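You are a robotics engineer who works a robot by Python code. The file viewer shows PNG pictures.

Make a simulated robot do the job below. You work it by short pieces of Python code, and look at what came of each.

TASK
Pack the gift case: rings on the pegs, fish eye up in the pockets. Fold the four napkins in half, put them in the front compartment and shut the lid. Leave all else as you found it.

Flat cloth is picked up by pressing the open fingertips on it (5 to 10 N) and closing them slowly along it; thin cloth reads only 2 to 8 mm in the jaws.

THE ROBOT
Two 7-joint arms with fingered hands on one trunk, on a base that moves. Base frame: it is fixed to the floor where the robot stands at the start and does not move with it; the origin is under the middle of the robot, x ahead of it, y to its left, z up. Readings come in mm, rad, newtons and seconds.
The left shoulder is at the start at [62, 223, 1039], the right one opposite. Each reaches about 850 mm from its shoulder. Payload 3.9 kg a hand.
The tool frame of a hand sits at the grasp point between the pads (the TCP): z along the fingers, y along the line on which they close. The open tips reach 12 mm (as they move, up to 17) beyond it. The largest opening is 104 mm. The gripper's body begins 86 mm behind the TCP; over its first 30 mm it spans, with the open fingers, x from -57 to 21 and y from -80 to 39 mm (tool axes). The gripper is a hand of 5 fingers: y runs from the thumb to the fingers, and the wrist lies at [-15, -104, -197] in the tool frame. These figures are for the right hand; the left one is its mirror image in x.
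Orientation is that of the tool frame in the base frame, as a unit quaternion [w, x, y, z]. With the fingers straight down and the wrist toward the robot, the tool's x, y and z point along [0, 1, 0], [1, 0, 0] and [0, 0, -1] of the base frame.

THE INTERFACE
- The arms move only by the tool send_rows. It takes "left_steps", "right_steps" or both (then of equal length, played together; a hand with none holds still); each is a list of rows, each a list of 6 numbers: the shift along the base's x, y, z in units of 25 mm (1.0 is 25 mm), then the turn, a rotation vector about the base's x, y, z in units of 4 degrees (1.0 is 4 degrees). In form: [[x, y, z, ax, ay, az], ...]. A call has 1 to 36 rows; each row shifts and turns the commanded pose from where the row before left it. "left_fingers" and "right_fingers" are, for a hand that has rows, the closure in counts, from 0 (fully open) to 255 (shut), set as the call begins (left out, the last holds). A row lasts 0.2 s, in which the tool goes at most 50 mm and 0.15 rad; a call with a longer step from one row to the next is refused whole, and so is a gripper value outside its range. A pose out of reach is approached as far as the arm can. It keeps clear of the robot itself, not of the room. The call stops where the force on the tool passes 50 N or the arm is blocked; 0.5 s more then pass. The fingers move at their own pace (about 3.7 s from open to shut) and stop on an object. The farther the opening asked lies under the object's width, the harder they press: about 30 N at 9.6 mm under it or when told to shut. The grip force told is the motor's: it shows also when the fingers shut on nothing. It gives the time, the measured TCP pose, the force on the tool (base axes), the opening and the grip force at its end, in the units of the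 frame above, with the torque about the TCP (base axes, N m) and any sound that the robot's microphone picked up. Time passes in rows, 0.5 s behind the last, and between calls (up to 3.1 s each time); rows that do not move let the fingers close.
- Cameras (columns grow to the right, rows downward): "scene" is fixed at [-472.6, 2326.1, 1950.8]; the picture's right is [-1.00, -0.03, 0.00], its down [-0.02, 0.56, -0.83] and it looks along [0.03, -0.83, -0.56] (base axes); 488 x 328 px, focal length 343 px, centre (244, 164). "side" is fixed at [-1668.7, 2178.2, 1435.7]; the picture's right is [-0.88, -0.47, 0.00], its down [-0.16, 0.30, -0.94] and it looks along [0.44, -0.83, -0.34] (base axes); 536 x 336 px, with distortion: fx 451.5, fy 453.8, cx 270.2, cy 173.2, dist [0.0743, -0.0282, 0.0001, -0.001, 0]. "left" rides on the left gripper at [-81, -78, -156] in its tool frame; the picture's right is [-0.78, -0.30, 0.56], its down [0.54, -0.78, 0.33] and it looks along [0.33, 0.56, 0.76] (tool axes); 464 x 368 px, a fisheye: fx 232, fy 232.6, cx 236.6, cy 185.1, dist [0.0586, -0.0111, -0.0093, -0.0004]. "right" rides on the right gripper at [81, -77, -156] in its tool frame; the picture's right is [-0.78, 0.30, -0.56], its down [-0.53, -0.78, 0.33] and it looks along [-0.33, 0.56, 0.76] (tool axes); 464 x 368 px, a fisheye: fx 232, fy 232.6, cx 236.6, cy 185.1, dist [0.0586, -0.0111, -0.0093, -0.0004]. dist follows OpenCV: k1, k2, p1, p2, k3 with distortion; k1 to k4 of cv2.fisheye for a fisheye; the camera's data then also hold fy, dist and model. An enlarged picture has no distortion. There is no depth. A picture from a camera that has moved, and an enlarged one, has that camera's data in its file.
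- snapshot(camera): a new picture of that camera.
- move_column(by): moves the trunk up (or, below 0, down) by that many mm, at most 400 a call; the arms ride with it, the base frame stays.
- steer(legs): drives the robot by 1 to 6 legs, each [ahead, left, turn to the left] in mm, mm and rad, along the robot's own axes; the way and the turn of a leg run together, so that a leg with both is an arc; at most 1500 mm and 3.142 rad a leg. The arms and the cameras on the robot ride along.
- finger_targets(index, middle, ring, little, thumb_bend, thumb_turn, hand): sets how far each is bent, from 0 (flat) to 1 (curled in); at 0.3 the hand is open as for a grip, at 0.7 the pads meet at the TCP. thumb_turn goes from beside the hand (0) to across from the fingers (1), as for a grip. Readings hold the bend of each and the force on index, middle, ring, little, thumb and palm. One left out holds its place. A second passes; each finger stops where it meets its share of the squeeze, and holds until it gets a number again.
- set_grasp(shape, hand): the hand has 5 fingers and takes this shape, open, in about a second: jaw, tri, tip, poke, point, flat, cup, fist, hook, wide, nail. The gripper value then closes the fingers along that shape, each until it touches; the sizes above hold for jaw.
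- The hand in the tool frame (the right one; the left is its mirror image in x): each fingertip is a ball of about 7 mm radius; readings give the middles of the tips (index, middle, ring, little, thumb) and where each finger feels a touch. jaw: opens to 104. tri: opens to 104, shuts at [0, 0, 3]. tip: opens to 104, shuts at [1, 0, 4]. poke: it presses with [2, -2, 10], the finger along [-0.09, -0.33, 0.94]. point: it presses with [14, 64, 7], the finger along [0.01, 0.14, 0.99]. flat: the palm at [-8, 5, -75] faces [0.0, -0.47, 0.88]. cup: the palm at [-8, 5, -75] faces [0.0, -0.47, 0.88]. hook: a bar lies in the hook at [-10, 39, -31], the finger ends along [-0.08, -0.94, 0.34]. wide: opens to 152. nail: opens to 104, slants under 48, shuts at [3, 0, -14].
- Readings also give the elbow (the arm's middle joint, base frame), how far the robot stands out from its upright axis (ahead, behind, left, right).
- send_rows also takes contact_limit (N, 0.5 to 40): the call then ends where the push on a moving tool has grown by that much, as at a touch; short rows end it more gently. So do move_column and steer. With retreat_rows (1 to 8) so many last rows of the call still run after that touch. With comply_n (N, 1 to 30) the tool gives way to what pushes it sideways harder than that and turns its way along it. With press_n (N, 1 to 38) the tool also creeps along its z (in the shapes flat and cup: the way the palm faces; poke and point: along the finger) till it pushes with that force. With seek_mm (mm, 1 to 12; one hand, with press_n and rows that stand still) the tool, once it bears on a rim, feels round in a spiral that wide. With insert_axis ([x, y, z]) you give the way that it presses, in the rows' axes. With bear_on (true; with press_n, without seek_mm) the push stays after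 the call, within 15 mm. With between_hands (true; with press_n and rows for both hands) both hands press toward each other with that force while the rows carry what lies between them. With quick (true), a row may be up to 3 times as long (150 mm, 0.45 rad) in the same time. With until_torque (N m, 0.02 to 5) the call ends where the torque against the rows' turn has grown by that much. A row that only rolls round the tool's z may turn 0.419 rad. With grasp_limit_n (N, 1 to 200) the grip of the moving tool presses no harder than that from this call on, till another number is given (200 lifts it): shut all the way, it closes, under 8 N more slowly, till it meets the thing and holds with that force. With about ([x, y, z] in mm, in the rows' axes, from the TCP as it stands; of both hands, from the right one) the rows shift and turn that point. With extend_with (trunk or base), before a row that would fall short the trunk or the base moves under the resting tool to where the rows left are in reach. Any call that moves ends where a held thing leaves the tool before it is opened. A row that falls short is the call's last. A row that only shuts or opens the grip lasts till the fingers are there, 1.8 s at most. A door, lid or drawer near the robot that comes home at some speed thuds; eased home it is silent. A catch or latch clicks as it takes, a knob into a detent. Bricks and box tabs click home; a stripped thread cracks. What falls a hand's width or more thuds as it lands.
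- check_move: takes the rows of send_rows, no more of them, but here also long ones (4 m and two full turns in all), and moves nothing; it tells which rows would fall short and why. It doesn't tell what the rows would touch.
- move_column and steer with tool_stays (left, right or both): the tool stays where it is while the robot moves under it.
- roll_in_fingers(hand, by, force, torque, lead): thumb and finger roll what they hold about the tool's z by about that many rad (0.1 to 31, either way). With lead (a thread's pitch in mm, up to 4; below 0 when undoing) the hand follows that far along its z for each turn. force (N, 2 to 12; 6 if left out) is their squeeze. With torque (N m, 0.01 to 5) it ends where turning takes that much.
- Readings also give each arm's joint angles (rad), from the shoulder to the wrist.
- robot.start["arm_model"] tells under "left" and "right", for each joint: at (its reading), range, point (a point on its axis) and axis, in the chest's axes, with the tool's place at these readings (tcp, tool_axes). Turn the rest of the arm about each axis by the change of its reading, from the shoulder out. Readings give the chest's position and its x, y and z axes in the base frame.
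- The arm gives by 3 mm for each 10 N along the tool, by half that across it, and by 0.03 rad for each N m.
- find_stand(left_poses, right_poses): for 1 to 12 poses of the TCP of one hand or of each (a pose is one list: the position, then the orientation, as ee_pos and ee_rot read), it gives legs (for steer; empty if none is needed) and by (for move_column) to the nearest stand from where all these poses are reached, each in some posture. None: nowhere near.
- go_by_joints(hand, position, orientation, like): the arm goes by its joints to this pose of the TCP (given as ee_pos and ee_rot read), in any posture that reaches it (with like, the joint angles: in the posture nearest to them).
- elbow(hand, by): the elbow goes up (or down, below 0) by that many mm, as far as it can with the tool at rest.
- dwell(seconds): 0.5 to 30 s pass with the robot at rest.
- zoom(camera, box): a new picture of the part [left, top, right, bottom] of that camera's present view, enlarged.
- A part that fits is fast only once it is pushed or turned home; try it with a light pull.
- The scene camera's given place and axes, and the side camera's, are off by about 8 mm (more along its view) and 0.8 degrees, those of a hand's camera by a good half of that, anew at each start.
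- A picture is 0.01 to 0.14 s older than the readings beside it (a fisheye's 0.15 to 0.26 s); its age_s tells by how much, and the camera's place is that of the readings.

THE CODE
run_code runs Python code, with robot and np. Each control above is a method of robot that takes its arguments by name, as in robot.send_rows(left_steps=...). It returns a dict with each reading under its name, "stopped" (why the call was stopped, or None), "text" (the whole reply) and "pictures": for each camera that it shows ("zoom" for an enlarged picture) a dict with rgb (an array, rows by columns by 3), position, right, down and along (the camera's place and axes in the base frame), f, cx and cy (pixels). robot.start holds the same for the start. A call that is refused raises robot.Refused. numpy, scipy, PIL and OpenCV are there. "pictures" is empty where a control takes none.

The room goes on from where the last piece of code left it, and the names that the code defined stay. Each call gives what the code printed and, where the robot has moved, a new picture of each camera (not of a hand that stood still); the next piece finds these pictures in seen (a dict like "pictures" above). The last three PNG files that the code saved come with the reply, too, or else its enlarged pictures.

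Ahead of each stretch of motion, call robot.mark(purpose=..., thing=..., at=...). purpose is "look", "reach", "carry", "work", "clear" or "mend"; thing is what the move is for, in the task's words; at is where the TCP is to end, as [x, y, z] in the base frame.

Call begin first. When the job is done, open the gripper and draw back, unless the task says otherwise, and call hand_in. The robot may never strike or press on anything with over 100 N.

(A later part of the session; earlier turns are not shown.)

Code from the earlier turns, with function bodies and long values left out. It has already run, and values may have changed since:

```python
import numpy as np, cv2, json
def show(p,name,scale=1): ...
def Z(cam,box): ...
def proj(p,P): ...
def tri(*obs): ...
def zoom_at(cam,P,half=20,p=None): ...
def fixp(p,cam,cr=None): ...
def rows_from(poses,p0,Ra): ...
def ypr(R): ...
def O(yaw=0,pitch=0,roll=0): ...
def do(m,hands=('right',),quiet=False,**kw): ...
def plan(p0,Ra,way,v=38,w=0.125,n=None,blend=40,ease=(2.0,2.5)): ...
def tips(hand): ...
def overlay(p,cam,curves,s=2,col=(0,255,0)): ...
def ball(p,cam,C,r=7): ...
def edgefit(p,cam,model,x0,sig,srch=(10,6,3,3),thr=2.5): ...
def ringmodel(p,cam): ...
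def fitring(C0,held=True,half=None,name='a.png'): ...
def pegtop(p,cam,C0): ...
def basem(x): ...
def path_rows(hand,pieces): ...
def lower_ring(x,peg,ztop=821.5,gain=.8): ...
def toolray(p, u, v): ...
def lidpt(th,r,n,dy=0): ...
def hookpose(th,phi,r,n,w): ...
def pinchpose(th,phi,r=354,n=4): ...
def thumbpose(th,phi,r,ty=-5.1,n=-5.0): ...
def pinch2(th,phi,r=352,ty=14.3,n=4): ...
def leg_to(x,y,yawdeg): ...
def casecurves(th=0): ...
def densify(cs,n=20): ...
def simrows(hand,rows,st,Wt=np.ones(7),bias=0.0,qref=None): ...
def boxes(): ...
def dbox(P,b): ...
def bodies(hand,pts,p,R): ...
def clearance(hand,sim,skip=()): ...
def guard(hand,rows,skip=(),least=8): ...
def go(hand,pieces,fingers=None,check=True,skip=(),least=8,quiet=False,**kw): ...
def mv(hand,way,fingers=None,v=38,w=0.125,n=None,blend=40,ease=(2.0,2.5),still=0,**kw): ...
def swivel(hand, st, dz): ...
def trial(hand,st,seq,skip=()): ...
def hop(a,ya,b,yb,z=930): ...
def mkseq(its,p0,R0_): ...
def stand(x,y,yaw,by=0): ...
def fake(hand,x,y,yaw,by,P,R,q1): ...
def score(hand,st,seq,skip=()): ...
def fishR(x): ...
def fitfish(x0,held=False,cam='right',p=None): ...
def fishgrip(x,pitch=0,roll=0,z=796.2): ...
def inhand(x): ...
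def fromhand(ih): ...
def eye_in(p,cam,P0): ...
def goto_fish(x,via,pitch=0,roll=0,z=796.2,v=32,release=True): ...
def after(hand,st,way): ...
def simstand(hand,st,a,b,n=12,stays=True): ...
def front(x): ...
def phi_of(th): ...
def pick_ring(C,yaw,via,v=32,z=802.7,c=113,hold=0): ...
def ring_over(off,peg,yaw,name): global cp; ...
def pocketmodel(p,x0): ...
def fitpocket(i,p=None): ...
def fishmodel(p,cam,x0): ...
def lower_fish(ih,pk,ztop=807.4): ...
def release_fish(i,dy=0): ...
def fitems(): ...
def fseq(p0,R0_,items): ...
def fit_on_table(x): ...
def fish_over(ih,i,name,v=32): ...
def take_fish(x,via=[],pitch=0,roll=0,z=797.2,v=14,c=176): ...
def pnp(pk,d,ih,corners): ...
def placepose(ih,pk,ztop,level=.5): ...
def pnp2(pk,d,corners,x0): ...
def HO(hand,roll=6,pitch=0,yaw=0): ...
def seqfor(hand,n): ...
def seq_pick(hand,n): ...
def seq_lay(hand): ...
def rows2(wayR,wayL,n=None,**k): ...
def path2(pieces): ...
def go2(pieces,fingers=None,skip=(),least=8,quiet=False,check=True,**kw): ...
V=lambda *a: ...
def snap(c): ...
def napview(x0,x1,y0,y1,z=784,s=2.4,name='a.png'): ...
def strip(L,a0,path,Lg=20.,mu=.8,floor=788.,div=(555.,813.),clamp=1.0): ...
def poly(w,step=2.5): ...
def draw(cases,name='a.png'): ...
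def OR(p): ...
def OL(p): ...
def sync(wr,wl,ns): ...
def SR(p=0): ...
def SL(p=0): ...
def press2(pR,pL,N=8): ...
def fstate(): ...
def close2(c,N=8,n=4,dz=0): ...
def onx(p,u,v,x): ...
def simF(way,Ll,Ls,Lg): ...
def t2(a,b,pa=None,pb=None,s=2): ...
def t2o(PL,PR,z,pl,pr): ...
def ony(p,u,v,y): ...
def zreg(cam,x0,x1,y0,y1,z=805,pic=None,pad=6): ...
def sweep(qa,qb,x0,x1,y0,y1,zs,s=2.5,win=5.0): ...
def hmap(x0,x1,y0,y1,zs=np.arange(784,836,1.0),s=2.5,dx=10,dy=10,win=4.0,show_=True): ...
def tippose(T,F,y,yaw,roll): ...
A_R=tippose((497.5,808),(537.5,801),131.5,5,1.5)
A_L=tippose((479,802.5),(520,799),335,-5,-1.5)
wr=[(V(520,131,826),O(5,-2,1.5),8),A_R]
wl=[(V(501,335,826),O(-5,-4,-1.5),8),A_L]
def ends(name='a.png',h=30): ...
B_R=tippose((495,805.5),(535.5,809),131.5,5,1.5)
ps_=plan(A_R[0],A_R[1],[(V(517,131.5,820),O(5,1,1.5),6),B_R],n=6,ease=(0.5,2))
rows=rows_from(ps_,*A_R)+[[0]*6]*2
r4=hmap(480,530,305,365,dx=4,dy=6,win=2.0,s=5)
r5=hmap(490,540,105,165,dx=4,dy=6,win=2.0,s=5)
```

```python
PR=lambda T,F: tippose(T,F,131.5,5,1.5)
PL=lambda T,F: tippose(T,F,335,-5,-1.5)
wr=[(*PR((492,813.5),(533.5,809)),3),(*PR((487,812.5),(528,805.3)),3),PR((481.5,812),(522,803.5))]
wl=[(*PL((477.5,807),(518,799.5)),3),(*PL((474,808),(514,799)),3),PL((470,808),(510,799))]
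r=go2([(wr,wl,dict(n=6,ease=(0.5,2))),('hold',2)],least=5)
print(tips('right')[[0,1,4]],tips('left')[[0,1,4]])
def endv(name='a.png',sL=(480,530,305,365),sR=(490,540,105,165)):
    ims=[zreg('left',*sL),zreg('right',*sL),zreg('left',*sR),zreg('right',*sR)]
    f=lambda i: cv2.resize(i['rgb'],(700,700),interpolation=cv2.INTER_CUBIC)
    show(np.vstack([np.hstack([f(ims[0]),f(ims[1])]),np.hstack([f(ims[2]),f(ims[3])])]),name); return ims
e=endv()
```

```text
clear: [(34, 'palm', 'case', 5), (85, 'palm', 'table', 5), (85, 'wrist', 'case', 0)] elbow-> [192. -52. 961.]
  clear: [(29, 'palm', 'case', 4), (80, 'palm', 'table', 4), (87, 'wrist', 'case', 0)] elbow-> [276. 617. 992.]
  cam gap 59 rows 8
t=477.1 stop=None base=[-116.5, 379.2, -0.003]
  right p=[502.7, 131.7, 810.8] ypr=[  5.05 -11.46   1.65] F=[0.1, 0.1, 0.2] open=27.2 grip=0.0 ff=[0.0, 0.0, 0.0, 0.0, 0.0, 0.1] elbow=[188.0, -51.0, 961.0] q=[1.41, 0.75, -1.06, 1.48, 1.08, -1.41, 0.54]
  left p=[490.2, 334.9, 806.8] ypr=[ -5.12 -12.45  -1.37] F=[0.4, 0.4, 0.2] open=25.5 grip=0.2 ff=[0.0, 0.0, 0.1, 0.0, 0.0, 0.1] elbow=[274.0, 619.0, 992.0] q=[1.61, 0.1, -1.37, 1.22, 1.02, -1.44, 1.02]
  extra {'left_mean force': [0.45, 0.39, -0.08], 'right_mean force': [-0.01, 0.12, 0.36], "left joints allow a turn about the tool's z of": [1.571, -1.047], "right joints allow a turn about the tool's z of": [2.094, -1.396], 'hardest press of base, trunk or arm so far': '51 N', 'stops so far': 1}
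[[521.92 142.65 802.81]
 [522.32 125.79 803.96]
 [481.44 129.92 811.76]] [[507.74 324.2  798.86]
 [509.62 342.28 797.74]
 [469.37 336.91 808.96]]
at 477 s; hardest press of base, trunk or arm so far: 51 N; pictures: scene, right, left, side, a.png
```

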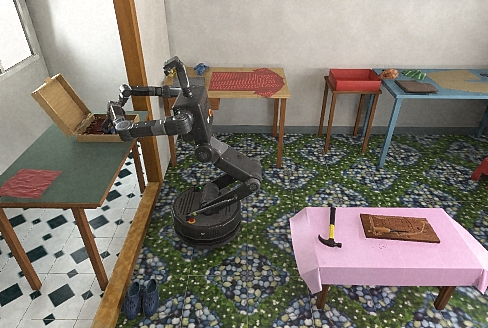

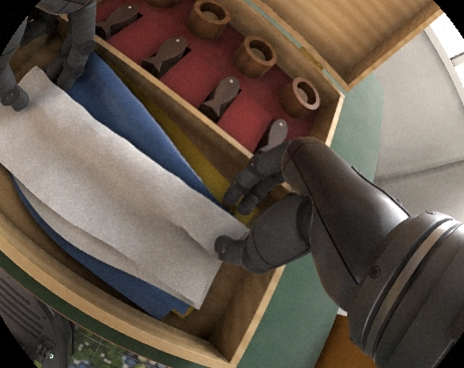

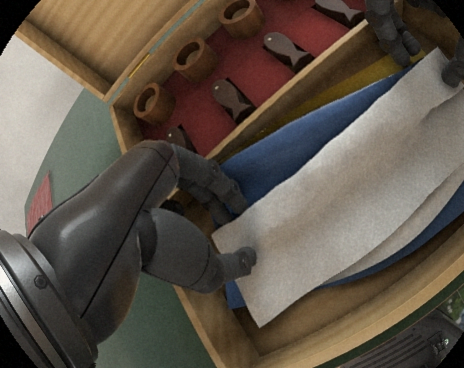

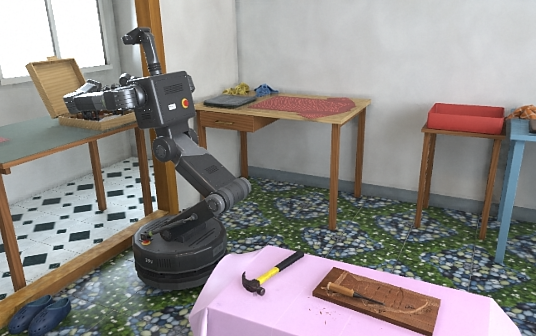

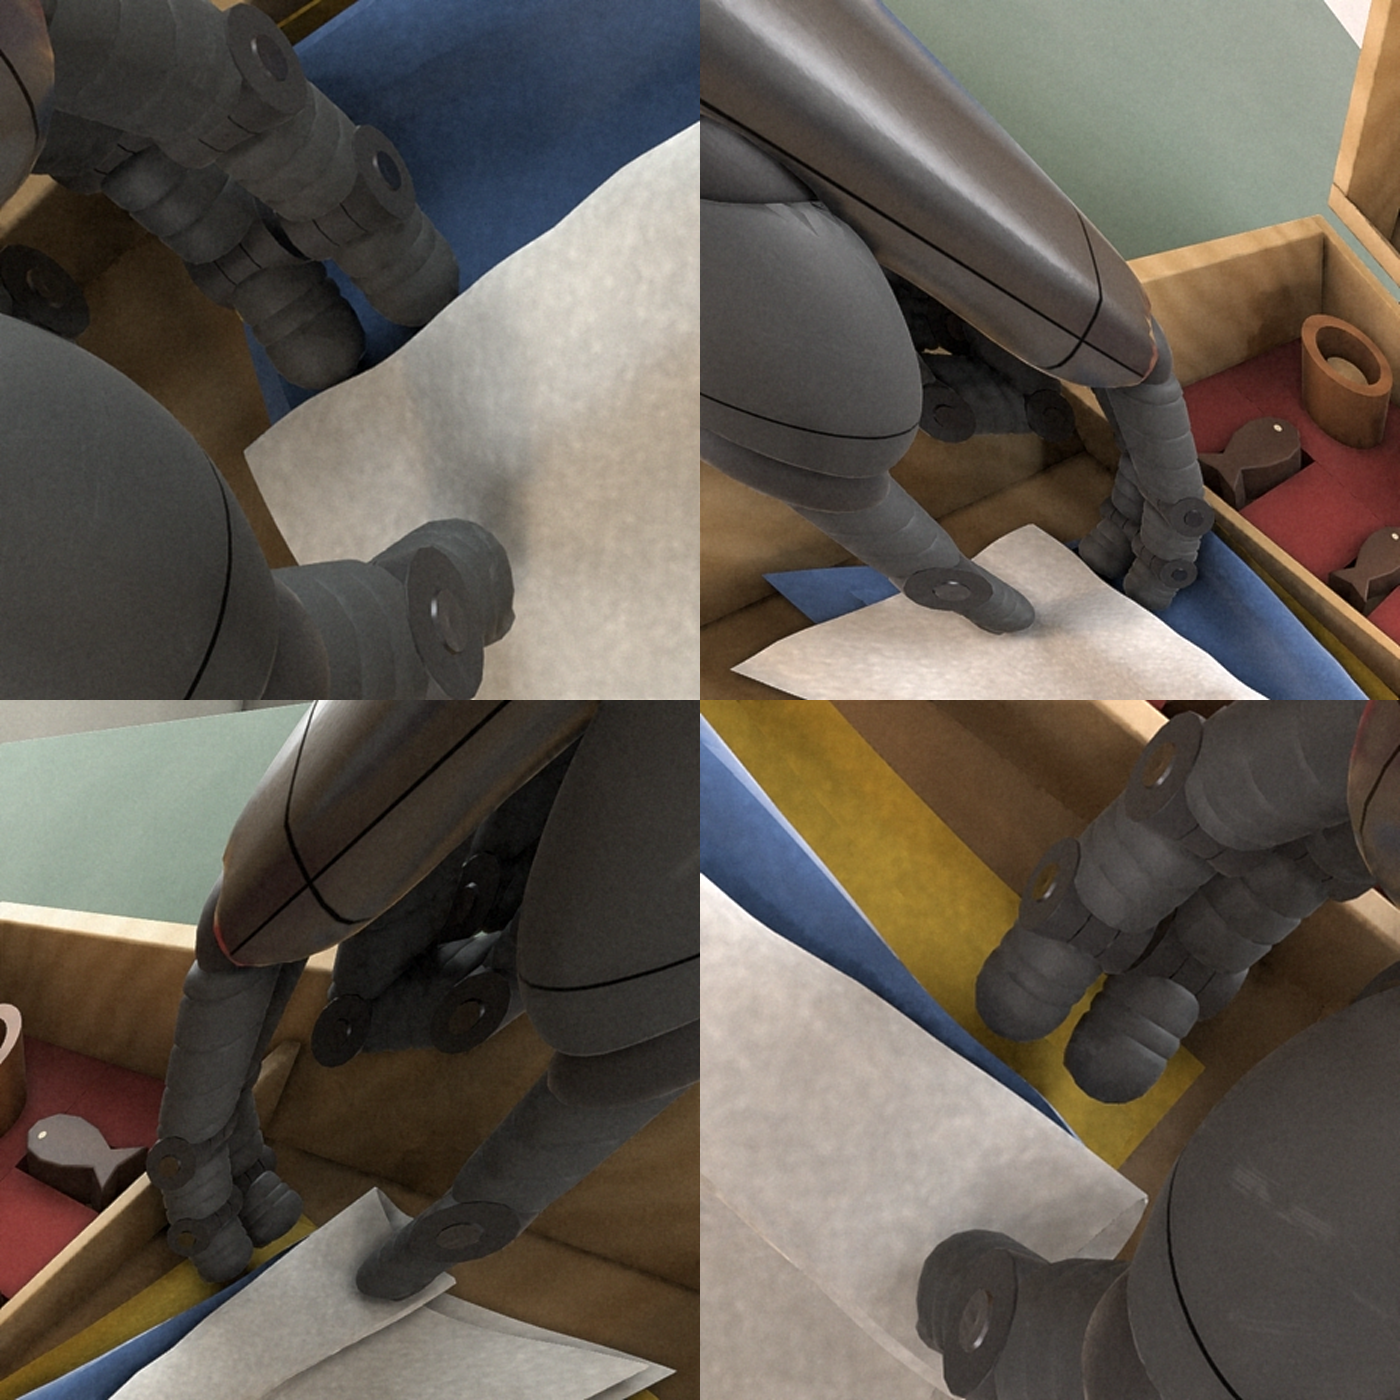

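```python
r5=hmap(440,530,105,185,dx=5,dy=8,win=2.0,s=4)
r4=hmap(450,520,300,365,dx=5,dy=7,win=2.0,s=4)
show(np.vstack([np.hstack([r4[0]['rgb'],r4[1]['rgb']]),np.hstack([r5[0]['rgb'],r5[1]['rgb']])]),'a.png',2)
```

```text
x\y  180   172   164   156   148   140   132   124   116   108 
  525  799?  809?  810?  786?  815   797?  808   808   806?  793?
  520  804   803   801?  784?  820   813?  811   795   787?  787?
  515  805   792   785   784   784   795   786   803   784   788?
  510  804   798   794   805   801   797   795   803   799   794 
  505  807   812   810   808   810   810   810   811   810   793?
  500  825   824   814   825   811   810   810   811   816?  798?
  495  835   815   833?  813   811   809   807   797?  817?  784?
  490  815   813   811   811   810   808   809   802?  823?  786?
  485  813   813   811   810   808   807   809?  831?  816?  793?
  480  811?  811   810   809   807   832   801   816?  810?  798?
  475  792?  793?  823?  792?  792?  794   803   822?  784?  813?
  470  792?  792   790?  791?  791?  791?  825   794   792?  833?
  465  790?  791?  791?  791   791   791   833   794   792   790?
  460  791?  791   791?  791   792?  792?  833   794   793   791?
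  455  791?  806?  793?  792   793   793?  833   795?  794   791?
  450  795?  794   794?  794   794   807?  833   807   795   792 
  445  796?  794   795?  795?  795   796?  833   798   796   818?
  x\y  360   353   346   339   332   325   318   311   304 
  515  815?  784   798   784   784?  808   812?  785?  784 
  510  787   787   788   784   784   784   784   785   784 
  505  798   795   790   792   793   793   790   794   795 
  500  798   795   795   796   798   801   803   805   804 
  495  797   795   795   795   798   802   804   822   805 
  490  796   794   792   795   829?  802?  804   806   806 
  485  784?  792   793   794   827?  802   805   806   807 
  480  823?  792   808?  799   798   802   804   805   807 
  475  808?  814?  787?  784?  820   799?  828?  801   803?
  470  790?  795?  826?  787?  801   835?  794?  795?  795 
  465  788   817?  790?  799   801   793?  791?  791?  793?
  460  789?  834?  812   792   821   827   789?  788?  788?
  455  806?  790?  808?  832   827   831?  788?  786?  788?
at 477 s; hardest press of base, trunk or arm so far: 51 N; pictures: a.png
```

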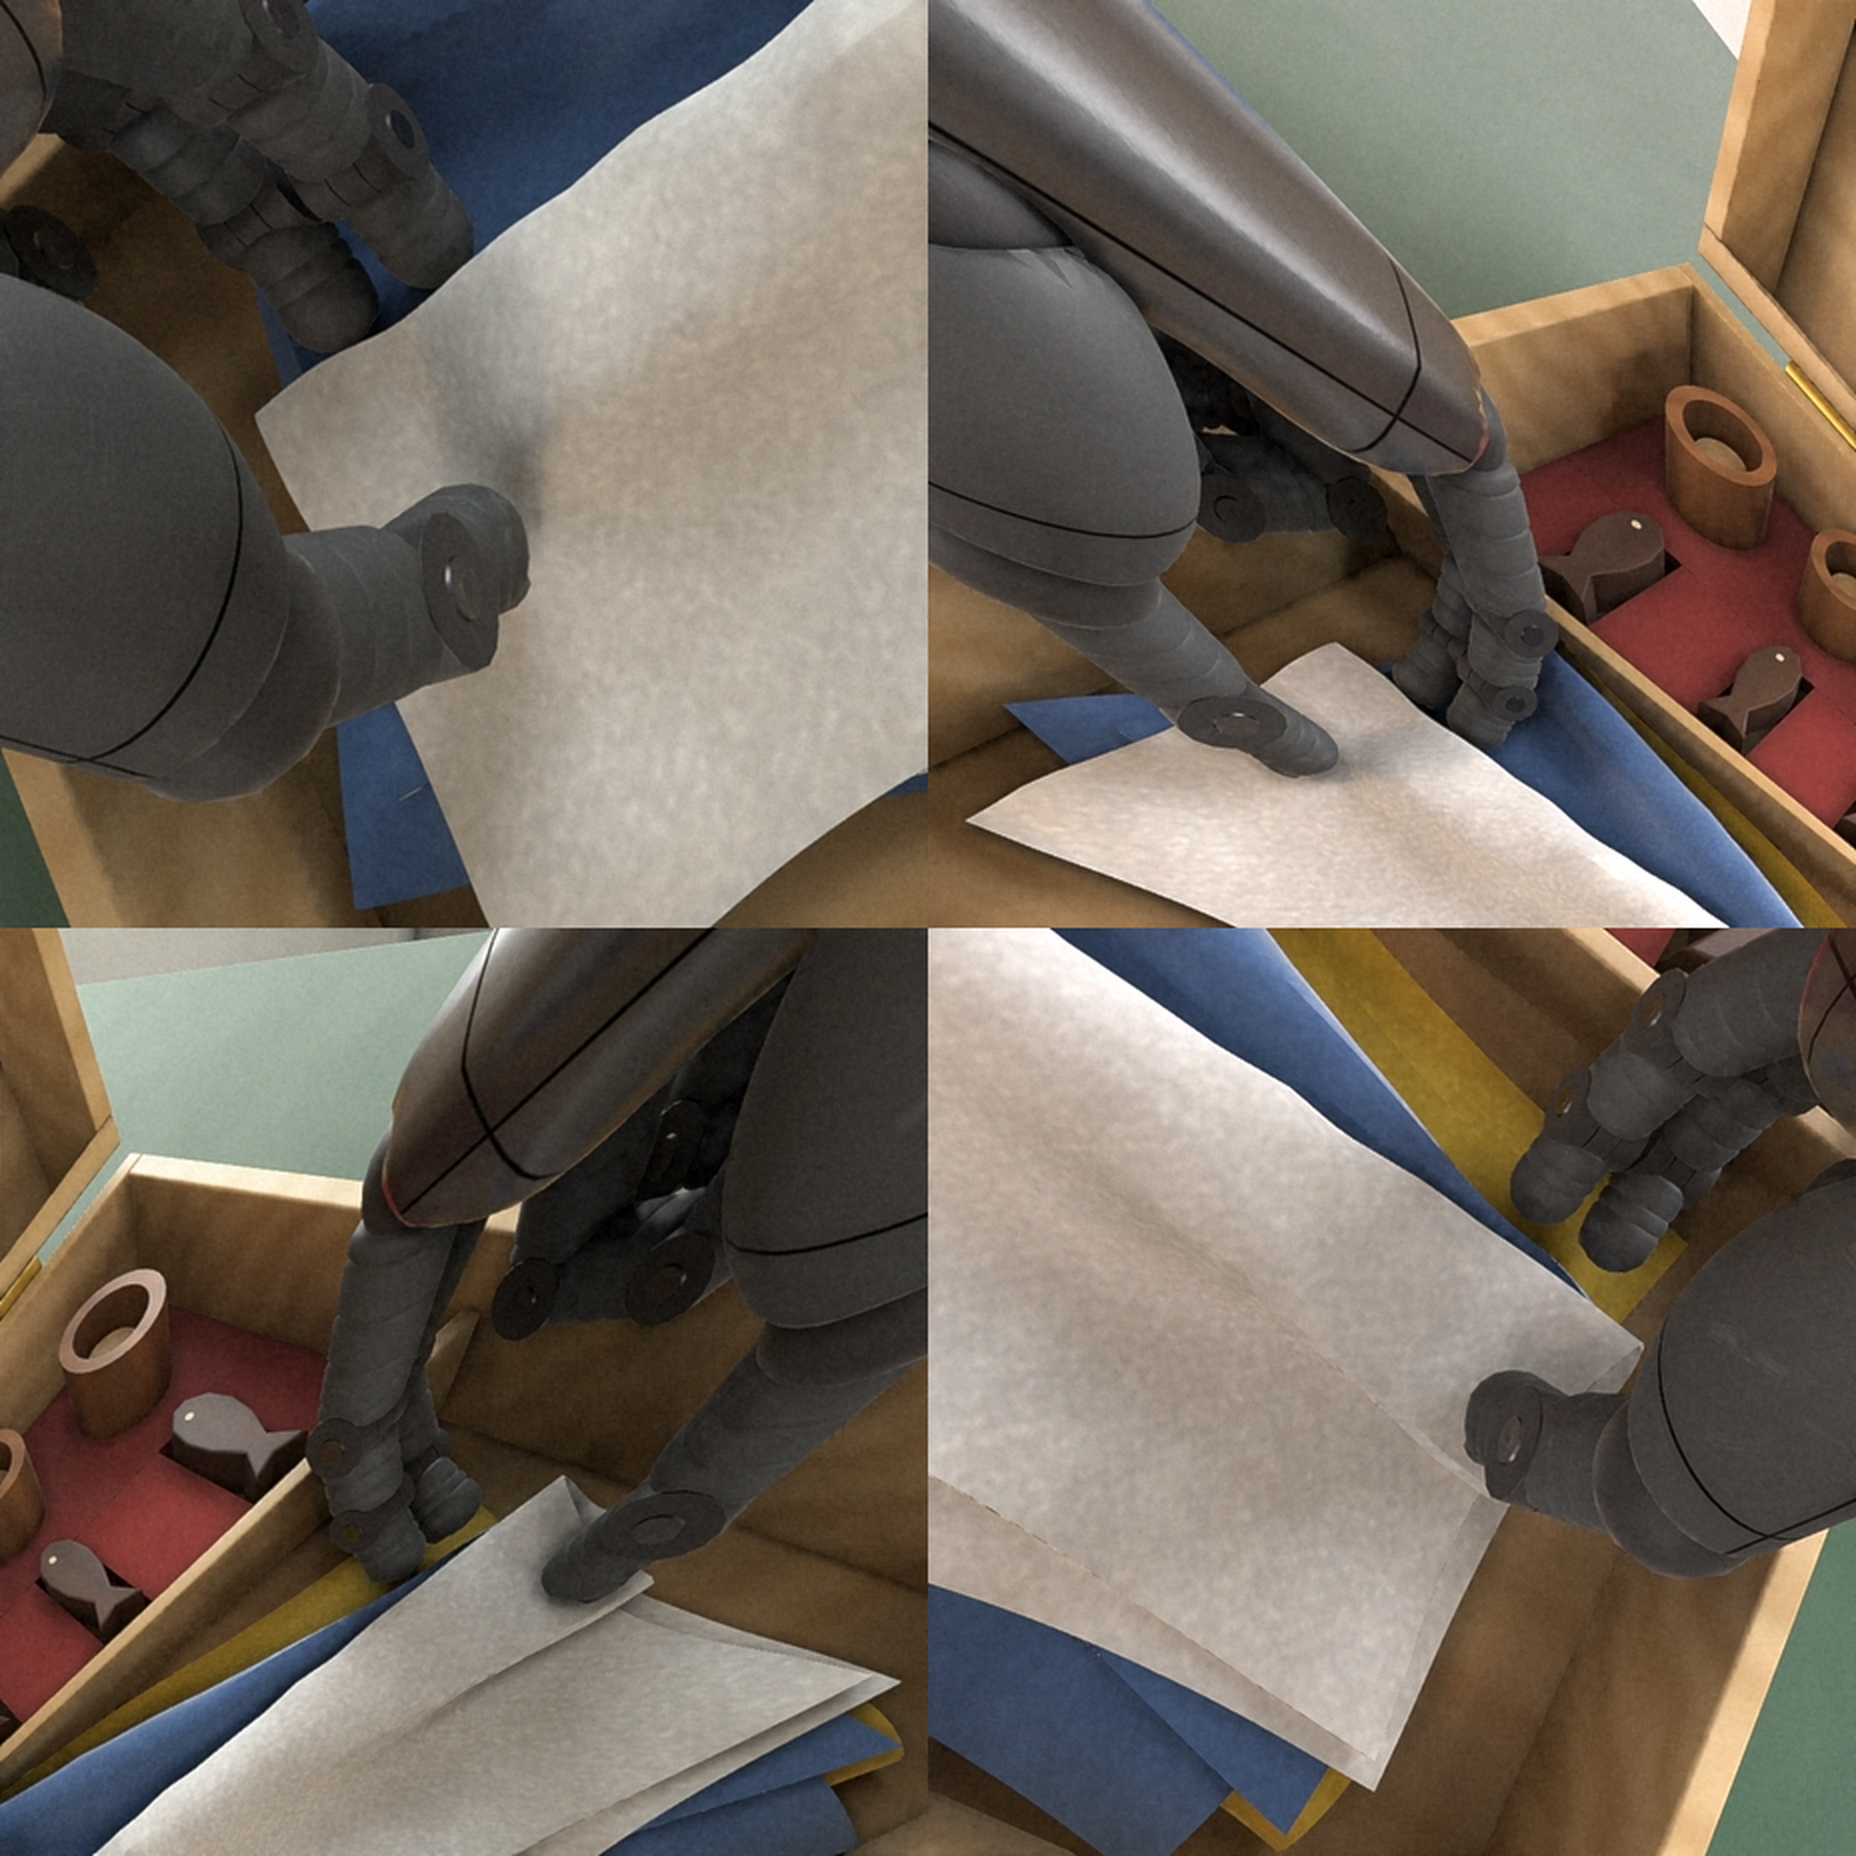

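```python
wr=[(*PR((480,810.5),(514,807)),2),PR((481.5,808.5),(496.5,811))]
wl=[(*PL((470,807),(501,802)),2),PL((473.5,805.5),(488.5,808))]
try: r=go2([(wr,wl,dict(n=4,ease=(0,1))),('hold',4)],fingers=255,least=5)
except RuntimeError as ex: print(ex)
fstate()
e=endv(sL=(455,515,305,365),sR=(460,520,105,165))
```

```text
clear: [(38, 'palm', 'case', 0), (74, 'wrist', 'case', 6), (89, 'palm', 'table', 0)] elbow-> [ 132. -100.  942.]
  clear: [(34, 'palm', 'case', 0), (71, 'wrist', 'case', 4), (84, 'palm', 'table', 0)] elbow-> [269. 660. 978.]
  cam gap 62 rows 8
t=479.2 stop=None base=[-116.5, 379.2, -0.003]
  right p=[488.4, 131.5, 813.5] ypr=[5.   9.23 1.47] F=[-0.2, 1.7, 0.9] open=0.0 grip=11.9 ff=[0.0, 0.1, 0.0, 0.1, 0.1, 0.0] elbow=[129.0, -97.0, 945.0] q=[1.24, 0.95, -1.03, 1.84, 0.78, -1.12, 0.78]
  left p=[479.9, 334.9, 810.2] ypr=[-5.08  9.33 -1.54] F=[0.4, -0.6, 0.7] open=0.0 grip=12.1 ff=[0.0, 0.0, 0.0, 0.0, 0.1, 0.0] elbow=[266.0, 661.0, 980.0] q=[1.57, 0.23, -1.49, 1.61, 0.61, -1.37, 1.35]
  extra {'left_mean force': [0.4, 0.11, 0.83], 'right_mean force': [-0.25, 0.81, 0.88], "left joints allow a turn about the tool's z of": [2.443, -1.745], "right joints allow a turn about the tool's z of": [2.443, -3.316], 'hardest press of base, trunk or arm so far': '51 N', 'stops so far': 1}
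  right p [488.4, 131.5, 813.5] F [-0.2, 1.7, 0.9] meanF [-0.25, 0.81, 0.88] open 0.0 grip 11.9 tips [[10.6, -1.0, 2.1], [-6.4, 2.9, 5.3], [0.5, -9.8, 5.0]]
  left p [479.9, 334.9, 810.2] F [0.4, -0.6, 0.7] meanF [0.4, 0.11, 0.83] open 0.0 grip 12.1 tips [[-9.4, 1.5, 3.5], [5.8, 4.3, 4.8], [0.3, -9.4, 3.6]]
at 479 s; hardest press of base, trunk or arm so far: 51 N; pictures: scene, right, left, side, a.png
```

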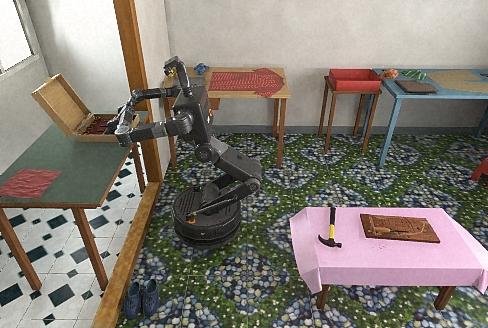

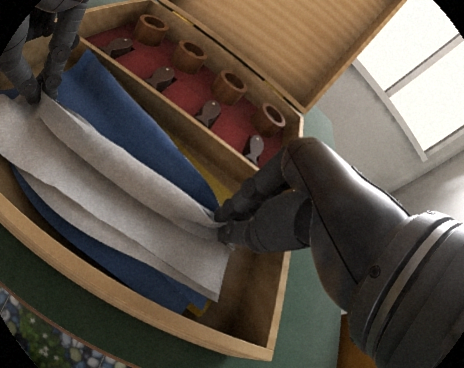

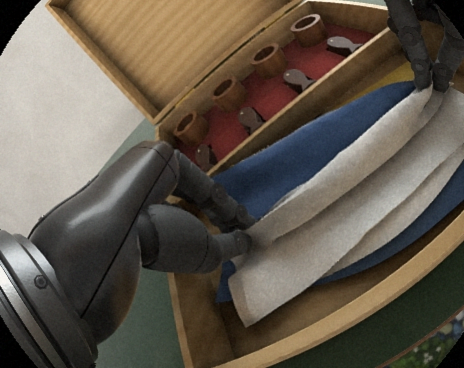

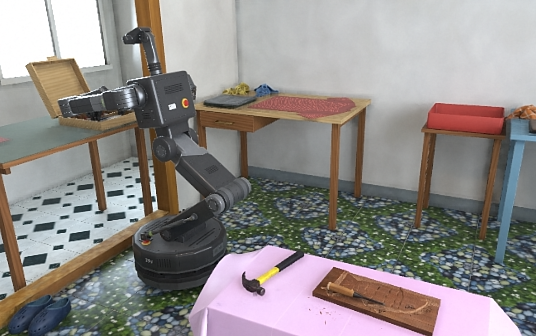

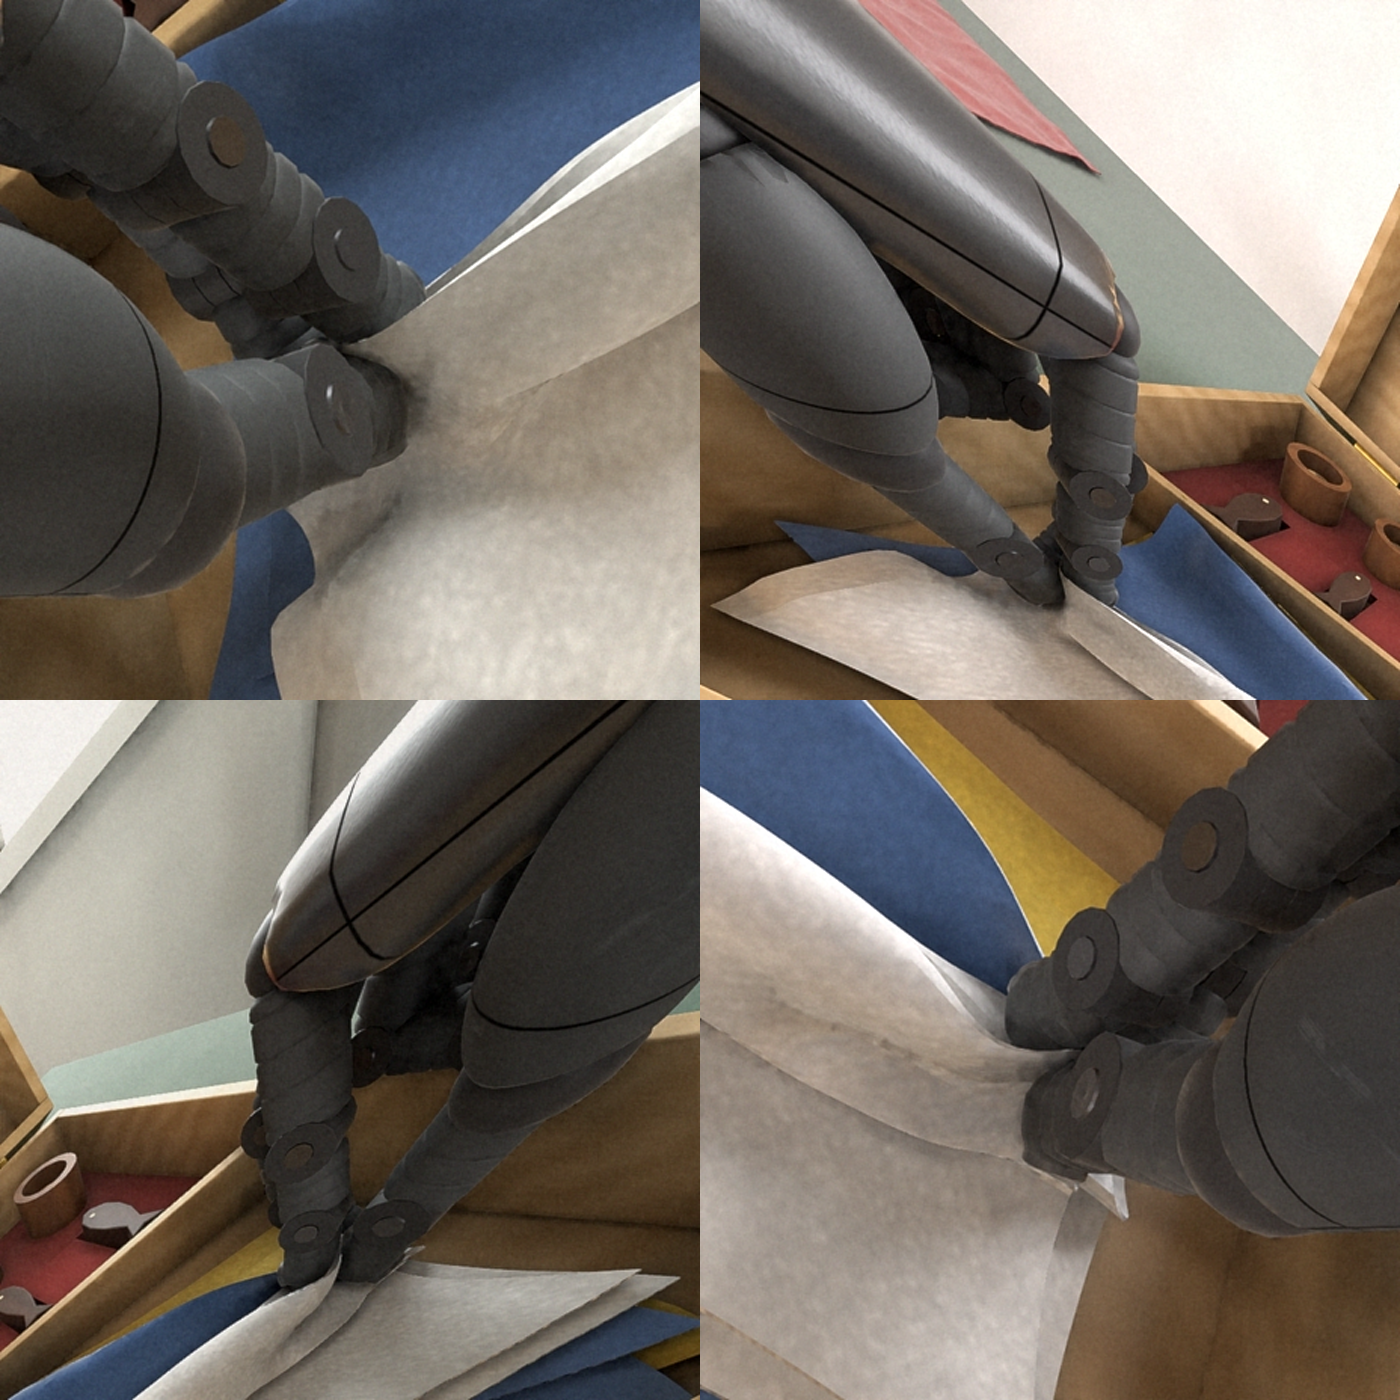

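```python
robot.mark(purpose='mend',thing='white napkin (lift the fold so the pleat is drawn out)',at=[470,131,852])
wr=[(V(484,131.5,832),O(5,5,1.5),8),(V(470,131.5,852),O(5,0,1.5))]
wl=[(V(477,335,829),O(-5,5,-1.5),8),(V(465,335,849),O(-5,0,-1.5))]
try: r=go2([(wr,wl,dict(n=6,ease=(1.5,2)))],least=5)
except RuntimeError as ex: print(ex)
pl=snap('left'); pr=snap('right')
show(np.hstack([pl['rgb'],pr['rgb']]),'a.png',2)
z1=zoom_at('scene',V(470,240,830),half=26); z2=zoom_at('side',V(470,240,830),half=26)
show(np.hstack([z1['rgb'][:328],z2['rgb'][:328]]),'b.png',2)
```

```text
clear: [(45, 'palm', 'case', 0), (79, 'wrist', 'case', 0), (96, 'palm', 'table', 0)] elbow-> [151. -92. 966.]
  clear: [(42, 'palm', 'case', 0), (75, 'wrist', 'case', 0), (93, 'palm', 'table', 0)] elbow-> [ 273.  651. 1006.]
  cam gap 64 rows 6
t=480.9 stop=None base=[-116.5, 379.2, -0.003]
  right p=[469.9, 131.3, 852.5] ypr=[ 4.78 -0.1   1.46] F=[-0.2, 1.2, 0.2] open=0.0 grip=12.1 ff=[0.0, 0.0, 0.1, 0.0, 0.1, 0.1] elbow=[148.0, -90.0, 967.0] q=[1.37, 0.92, -1.01, 1.81, 1.0, -1.35, 0.7]
  left p=[464.7, 335.5, 849.0] ypr=[-5.03  0.08 -1.78] F=[0.3, -0.8, -0.1] open=0.0 grip=11.7 ff=[0.0, 0.0, 0.0, 0.0, 0.0, 0.0] elbow=[271.0, 654.0, 1007.0] q=[1.65, 0.21, -1.41, 1.56, 0.86, -1.47, 1.25]
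  extra {"left joints allow a turn about the tool's z of": [2.094, -1.571], "right joints allow a turn about the tool's z of": [2.793, -2.269], 'hardest press of base, trunk or arm so far': '51 N', 'stops so far': 1}
at 481 s; hardest press of base, trunk or arm so far: 51 N; pictures: scene, right, left, side, a.png
```

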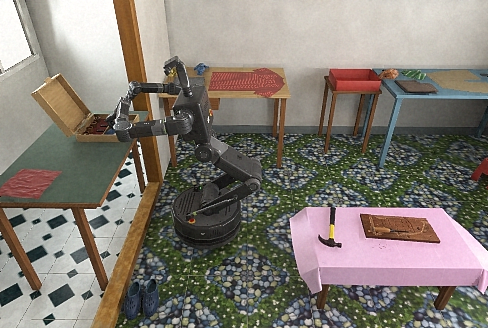

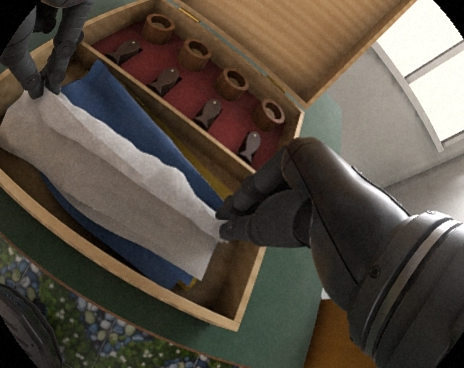

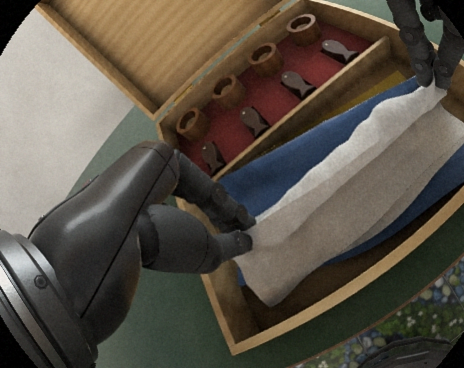

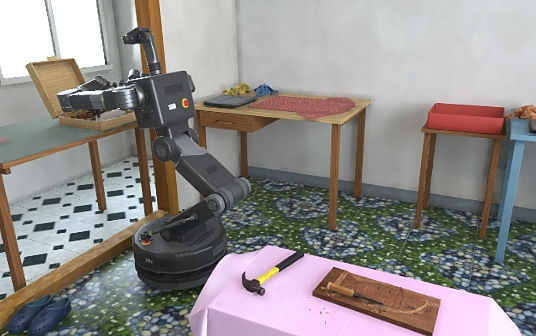

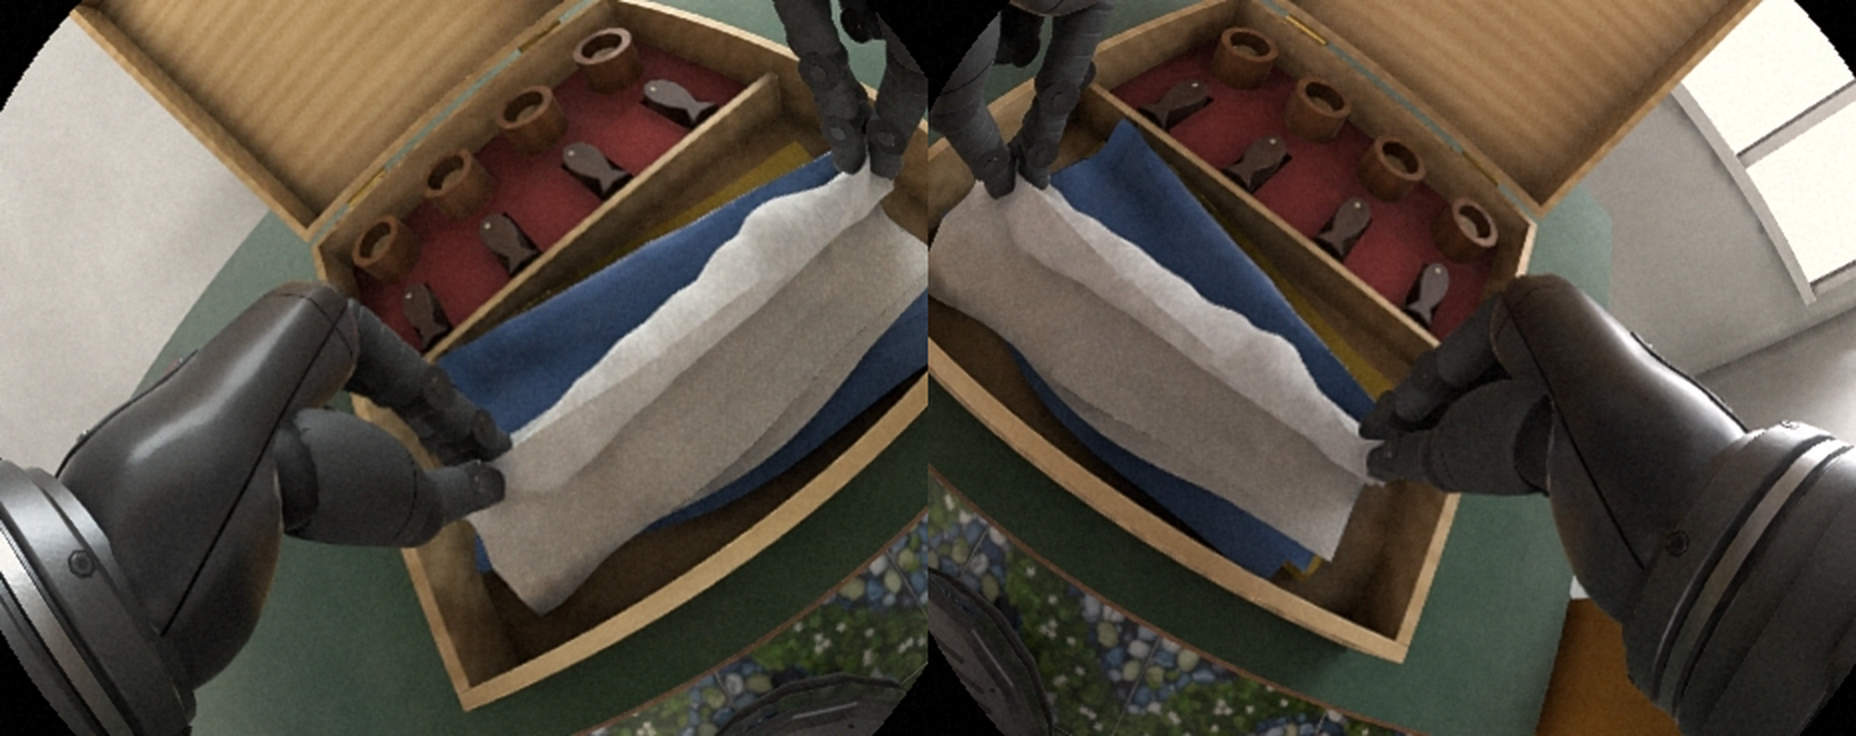

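```python
robot.mark(purpose='mend',thing='white napkin (lift it out)',at=[440,131,965])
wr=[(V(452,131.5,885),O(5,0,1.5),15),(V(440,131.5,965),O(5,0,1.5))]
wl=[(V(450,335,883),O(-5,0,-1.5),15),(V(440,335,965),O(-5,0,-1.5))]
try: r=go2([(wr,wl,dict(n=7,ease=(1.5,2)))],least=5)
except RuntimeError as ex: print(ex)
pl=snap('left'); pr=snap('right')
show(np.hstack([pl['rgb'],pr['rgb']]),'a.png',2)
z1=zoom_at('scene',V(440,240,900),half=30); z2=zoom_at('side',V(440,240,900),half=36)
show(z1,'b.png',2); show(z2,'c.png',2)
```

```text
clear: [(86, 'palm', 'case', 0), (106, 'fore', 'post', 0), (133, 'wrist', 'case', 0)] elbow-> [ 161.  -92. 1011.]
  clear: [(83, 'palm', 'case', 0), (130, 'wrist', 'case', 0), (134, 'palm', 'table', 0)] elbow-> [ 274.  646. 1069.]
  cam gap 64 rows 7
t=482.9 stop=None base=[-116.5, 379.2, -0.003]
  right p=[440.4, 131.3, 964.6] ypr=[ 5.27 -0.01  1.54] F=[-0.1, 0.8, 0.2] open=0.0 grip=11.7 ff=[0.0, 0.0, 0.1, 0.0, 0.1, 0.0] elbow=[158.0, -91.0, 1013.0] q=[1.59, 0.92, -0.92, 1.85, 1.17, -1.6, 0.7]
  left p=[440.1, 334.2, 964.8] ypr=[-4.94 -0.03 -1.22] F=[0.6, 0.0, -0.1] open=0.0 grip=12.6 ff=[0.0, 0.0, 0.1, 0.0, 0.0, 0.1] elbow=[273.0, 646.0, 1070.0] q=[1.84, 0.18, -1.28, 1.58, 1.04, -1.66, 1.22]
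  extra {"left joints allow a turn about the tool's z of": [2.269, -1.396], "right joints allow a turn about the tool's z of": [2.618, -2.269], 'hardest press of base, trunk or arm so far': '51 N', 'stops so far': 1}
at 484 s; hardest press of base, trunk or arm so far: 51 N; pictures: scene, right, left, side, a.png, b.png, c.png
```

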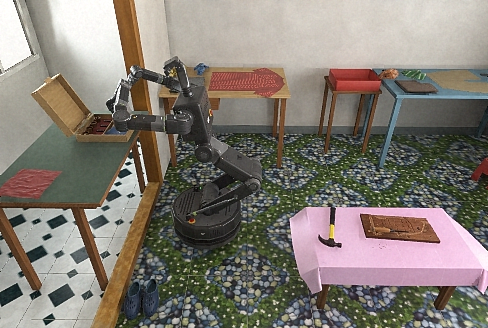

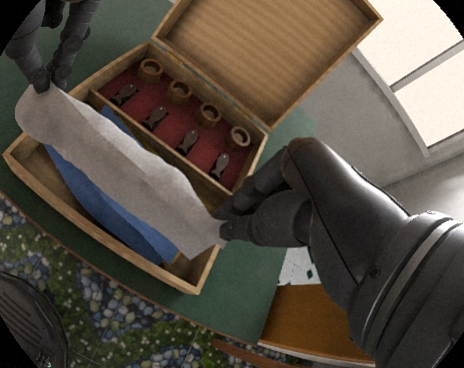

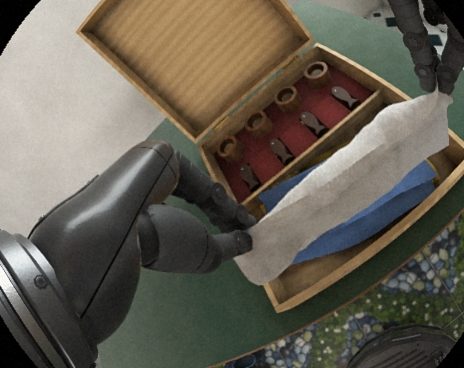

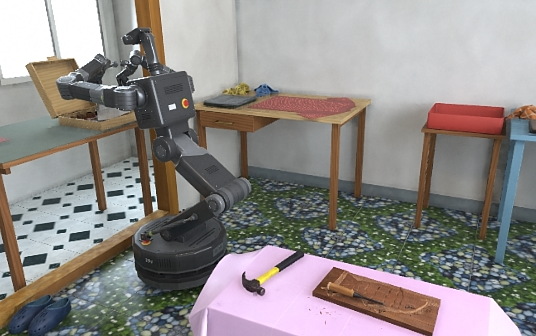

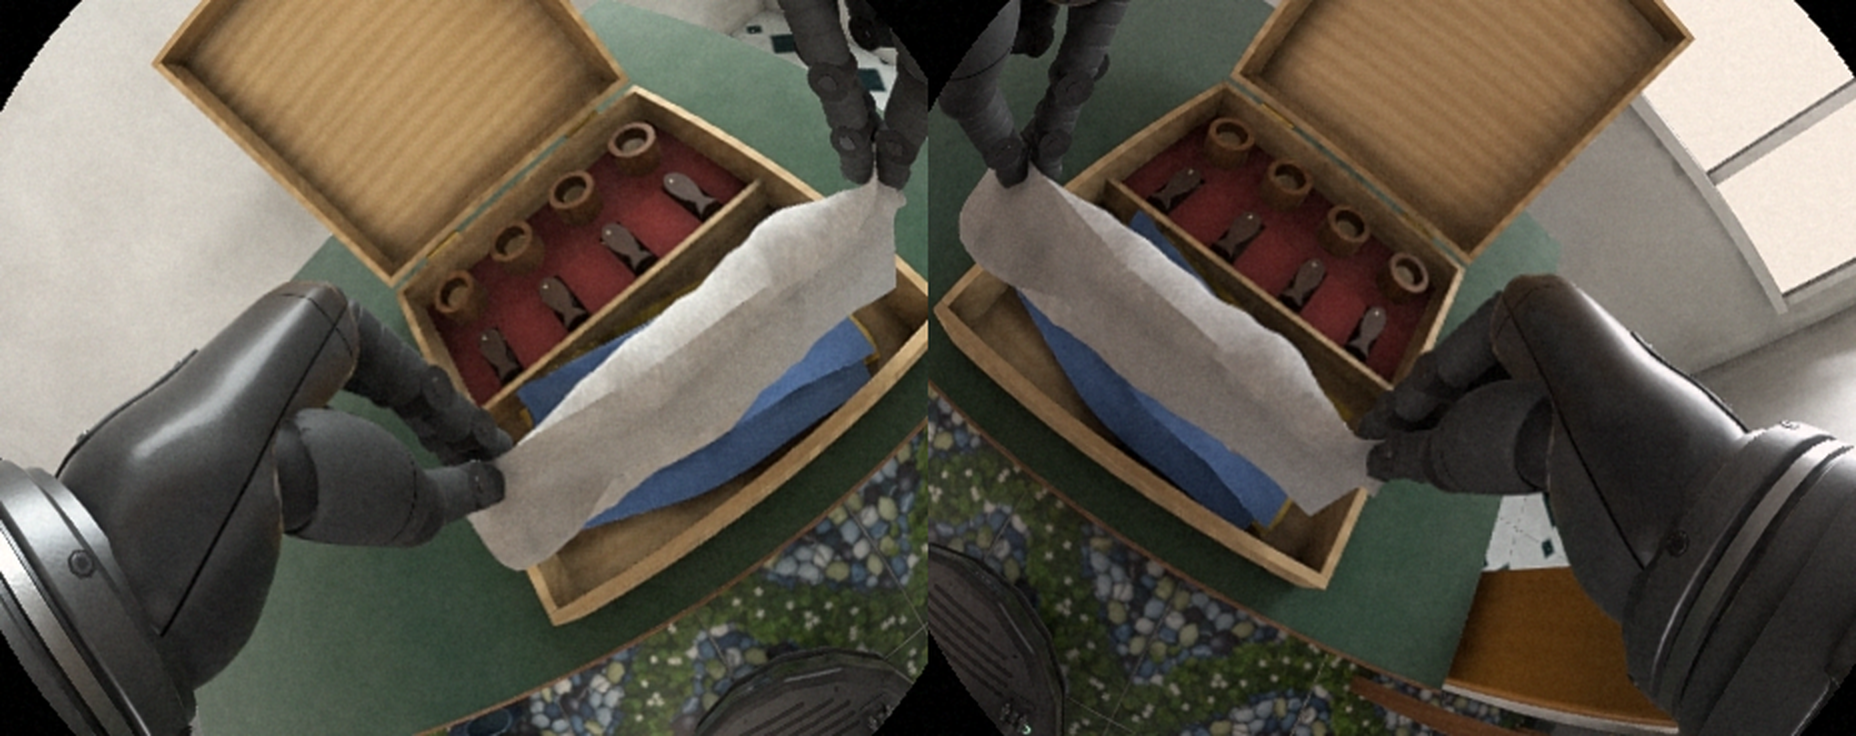

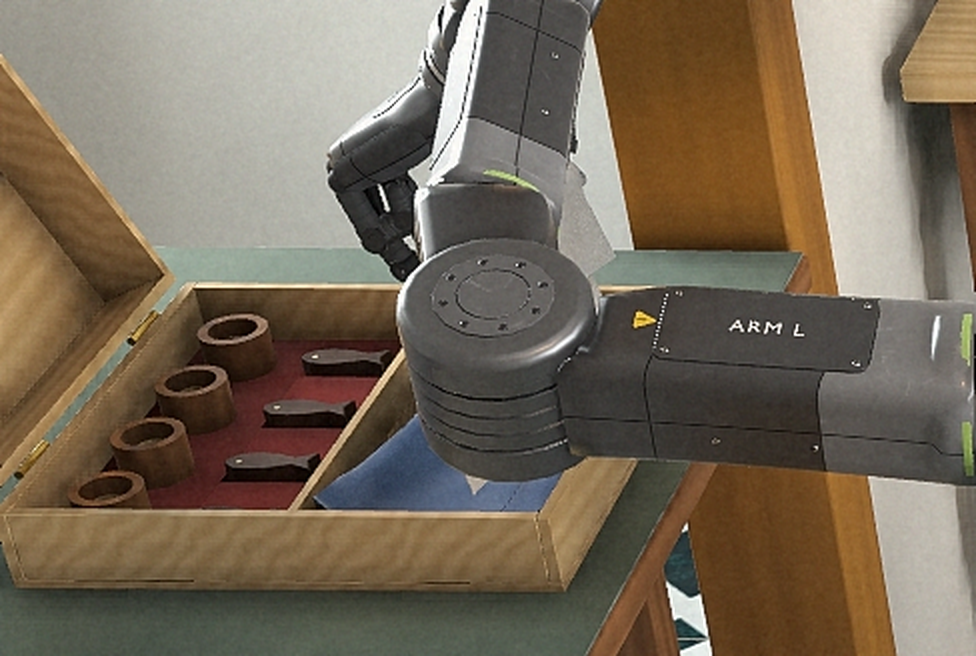

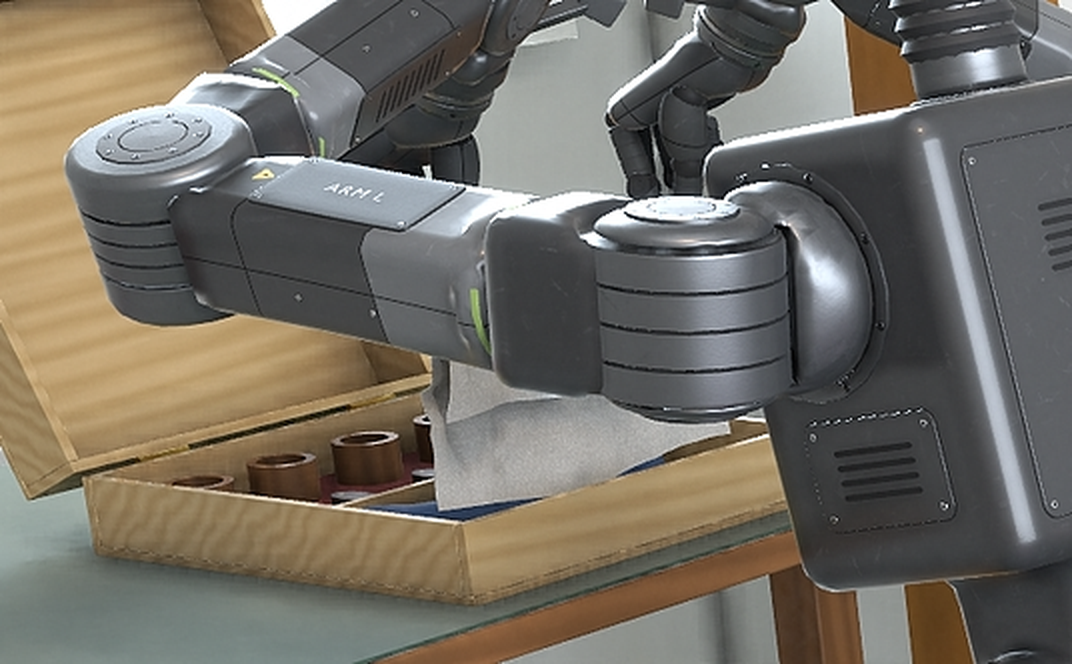

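```python
q1,q2=fixp(z1,'scene'),fixp(z2,'side')
print('far-left',tri((q1,476/2,495/2),(q2,437/2,510/2)))
ql,qr=fixp(pl,'left'),fixp(pr,'right')
print('near-right',tri((ql,896/2,287/2),(qr,(1311-928)/2,516/2)), tri((q1,613/2,255/2),(qr,(1311-928)/2,516/2)))
for x in (410,425,440,455): print(x,'near-left',onx(q2,447/2,424/2,x),'far-right',onx(q2,730/2,433/2,x))
z3=zoom_at('side',V(440,240,850),half=20); show(z3,'a.png',2)
zl=zreg('left',400,480,100,380,z=930); zr=zreg('right',400,480,100,380,z=930)
show(np.hstack([zl['rgb'],zr['rgb']]),'b.png',2)
```

```text
far-left (array([437.91, 365.06, 829.39]), [0.3, 0.3])
near-right (array([418.97, 123.16, 877.72]), [0.3, 0.3]) (array([420.28, 122.39, 875.16]), [0.3, 0.3])
410 near-left [410.   372.23 888.12] far-right [410.   137.95 835.67]
425 near-left [425.   359.19 884.16] far-right [425.   123.22 831.34]
440 near-left [440.   346.16 880.21] far-right [440.   108.5  827.01]
455 near-left [455.   333.12 876.26] far-right [455.    93.78 822.68]
at 484 s; hardest press of base, trunk or arm so far: 51 N; pictures: a.png, b.png
```

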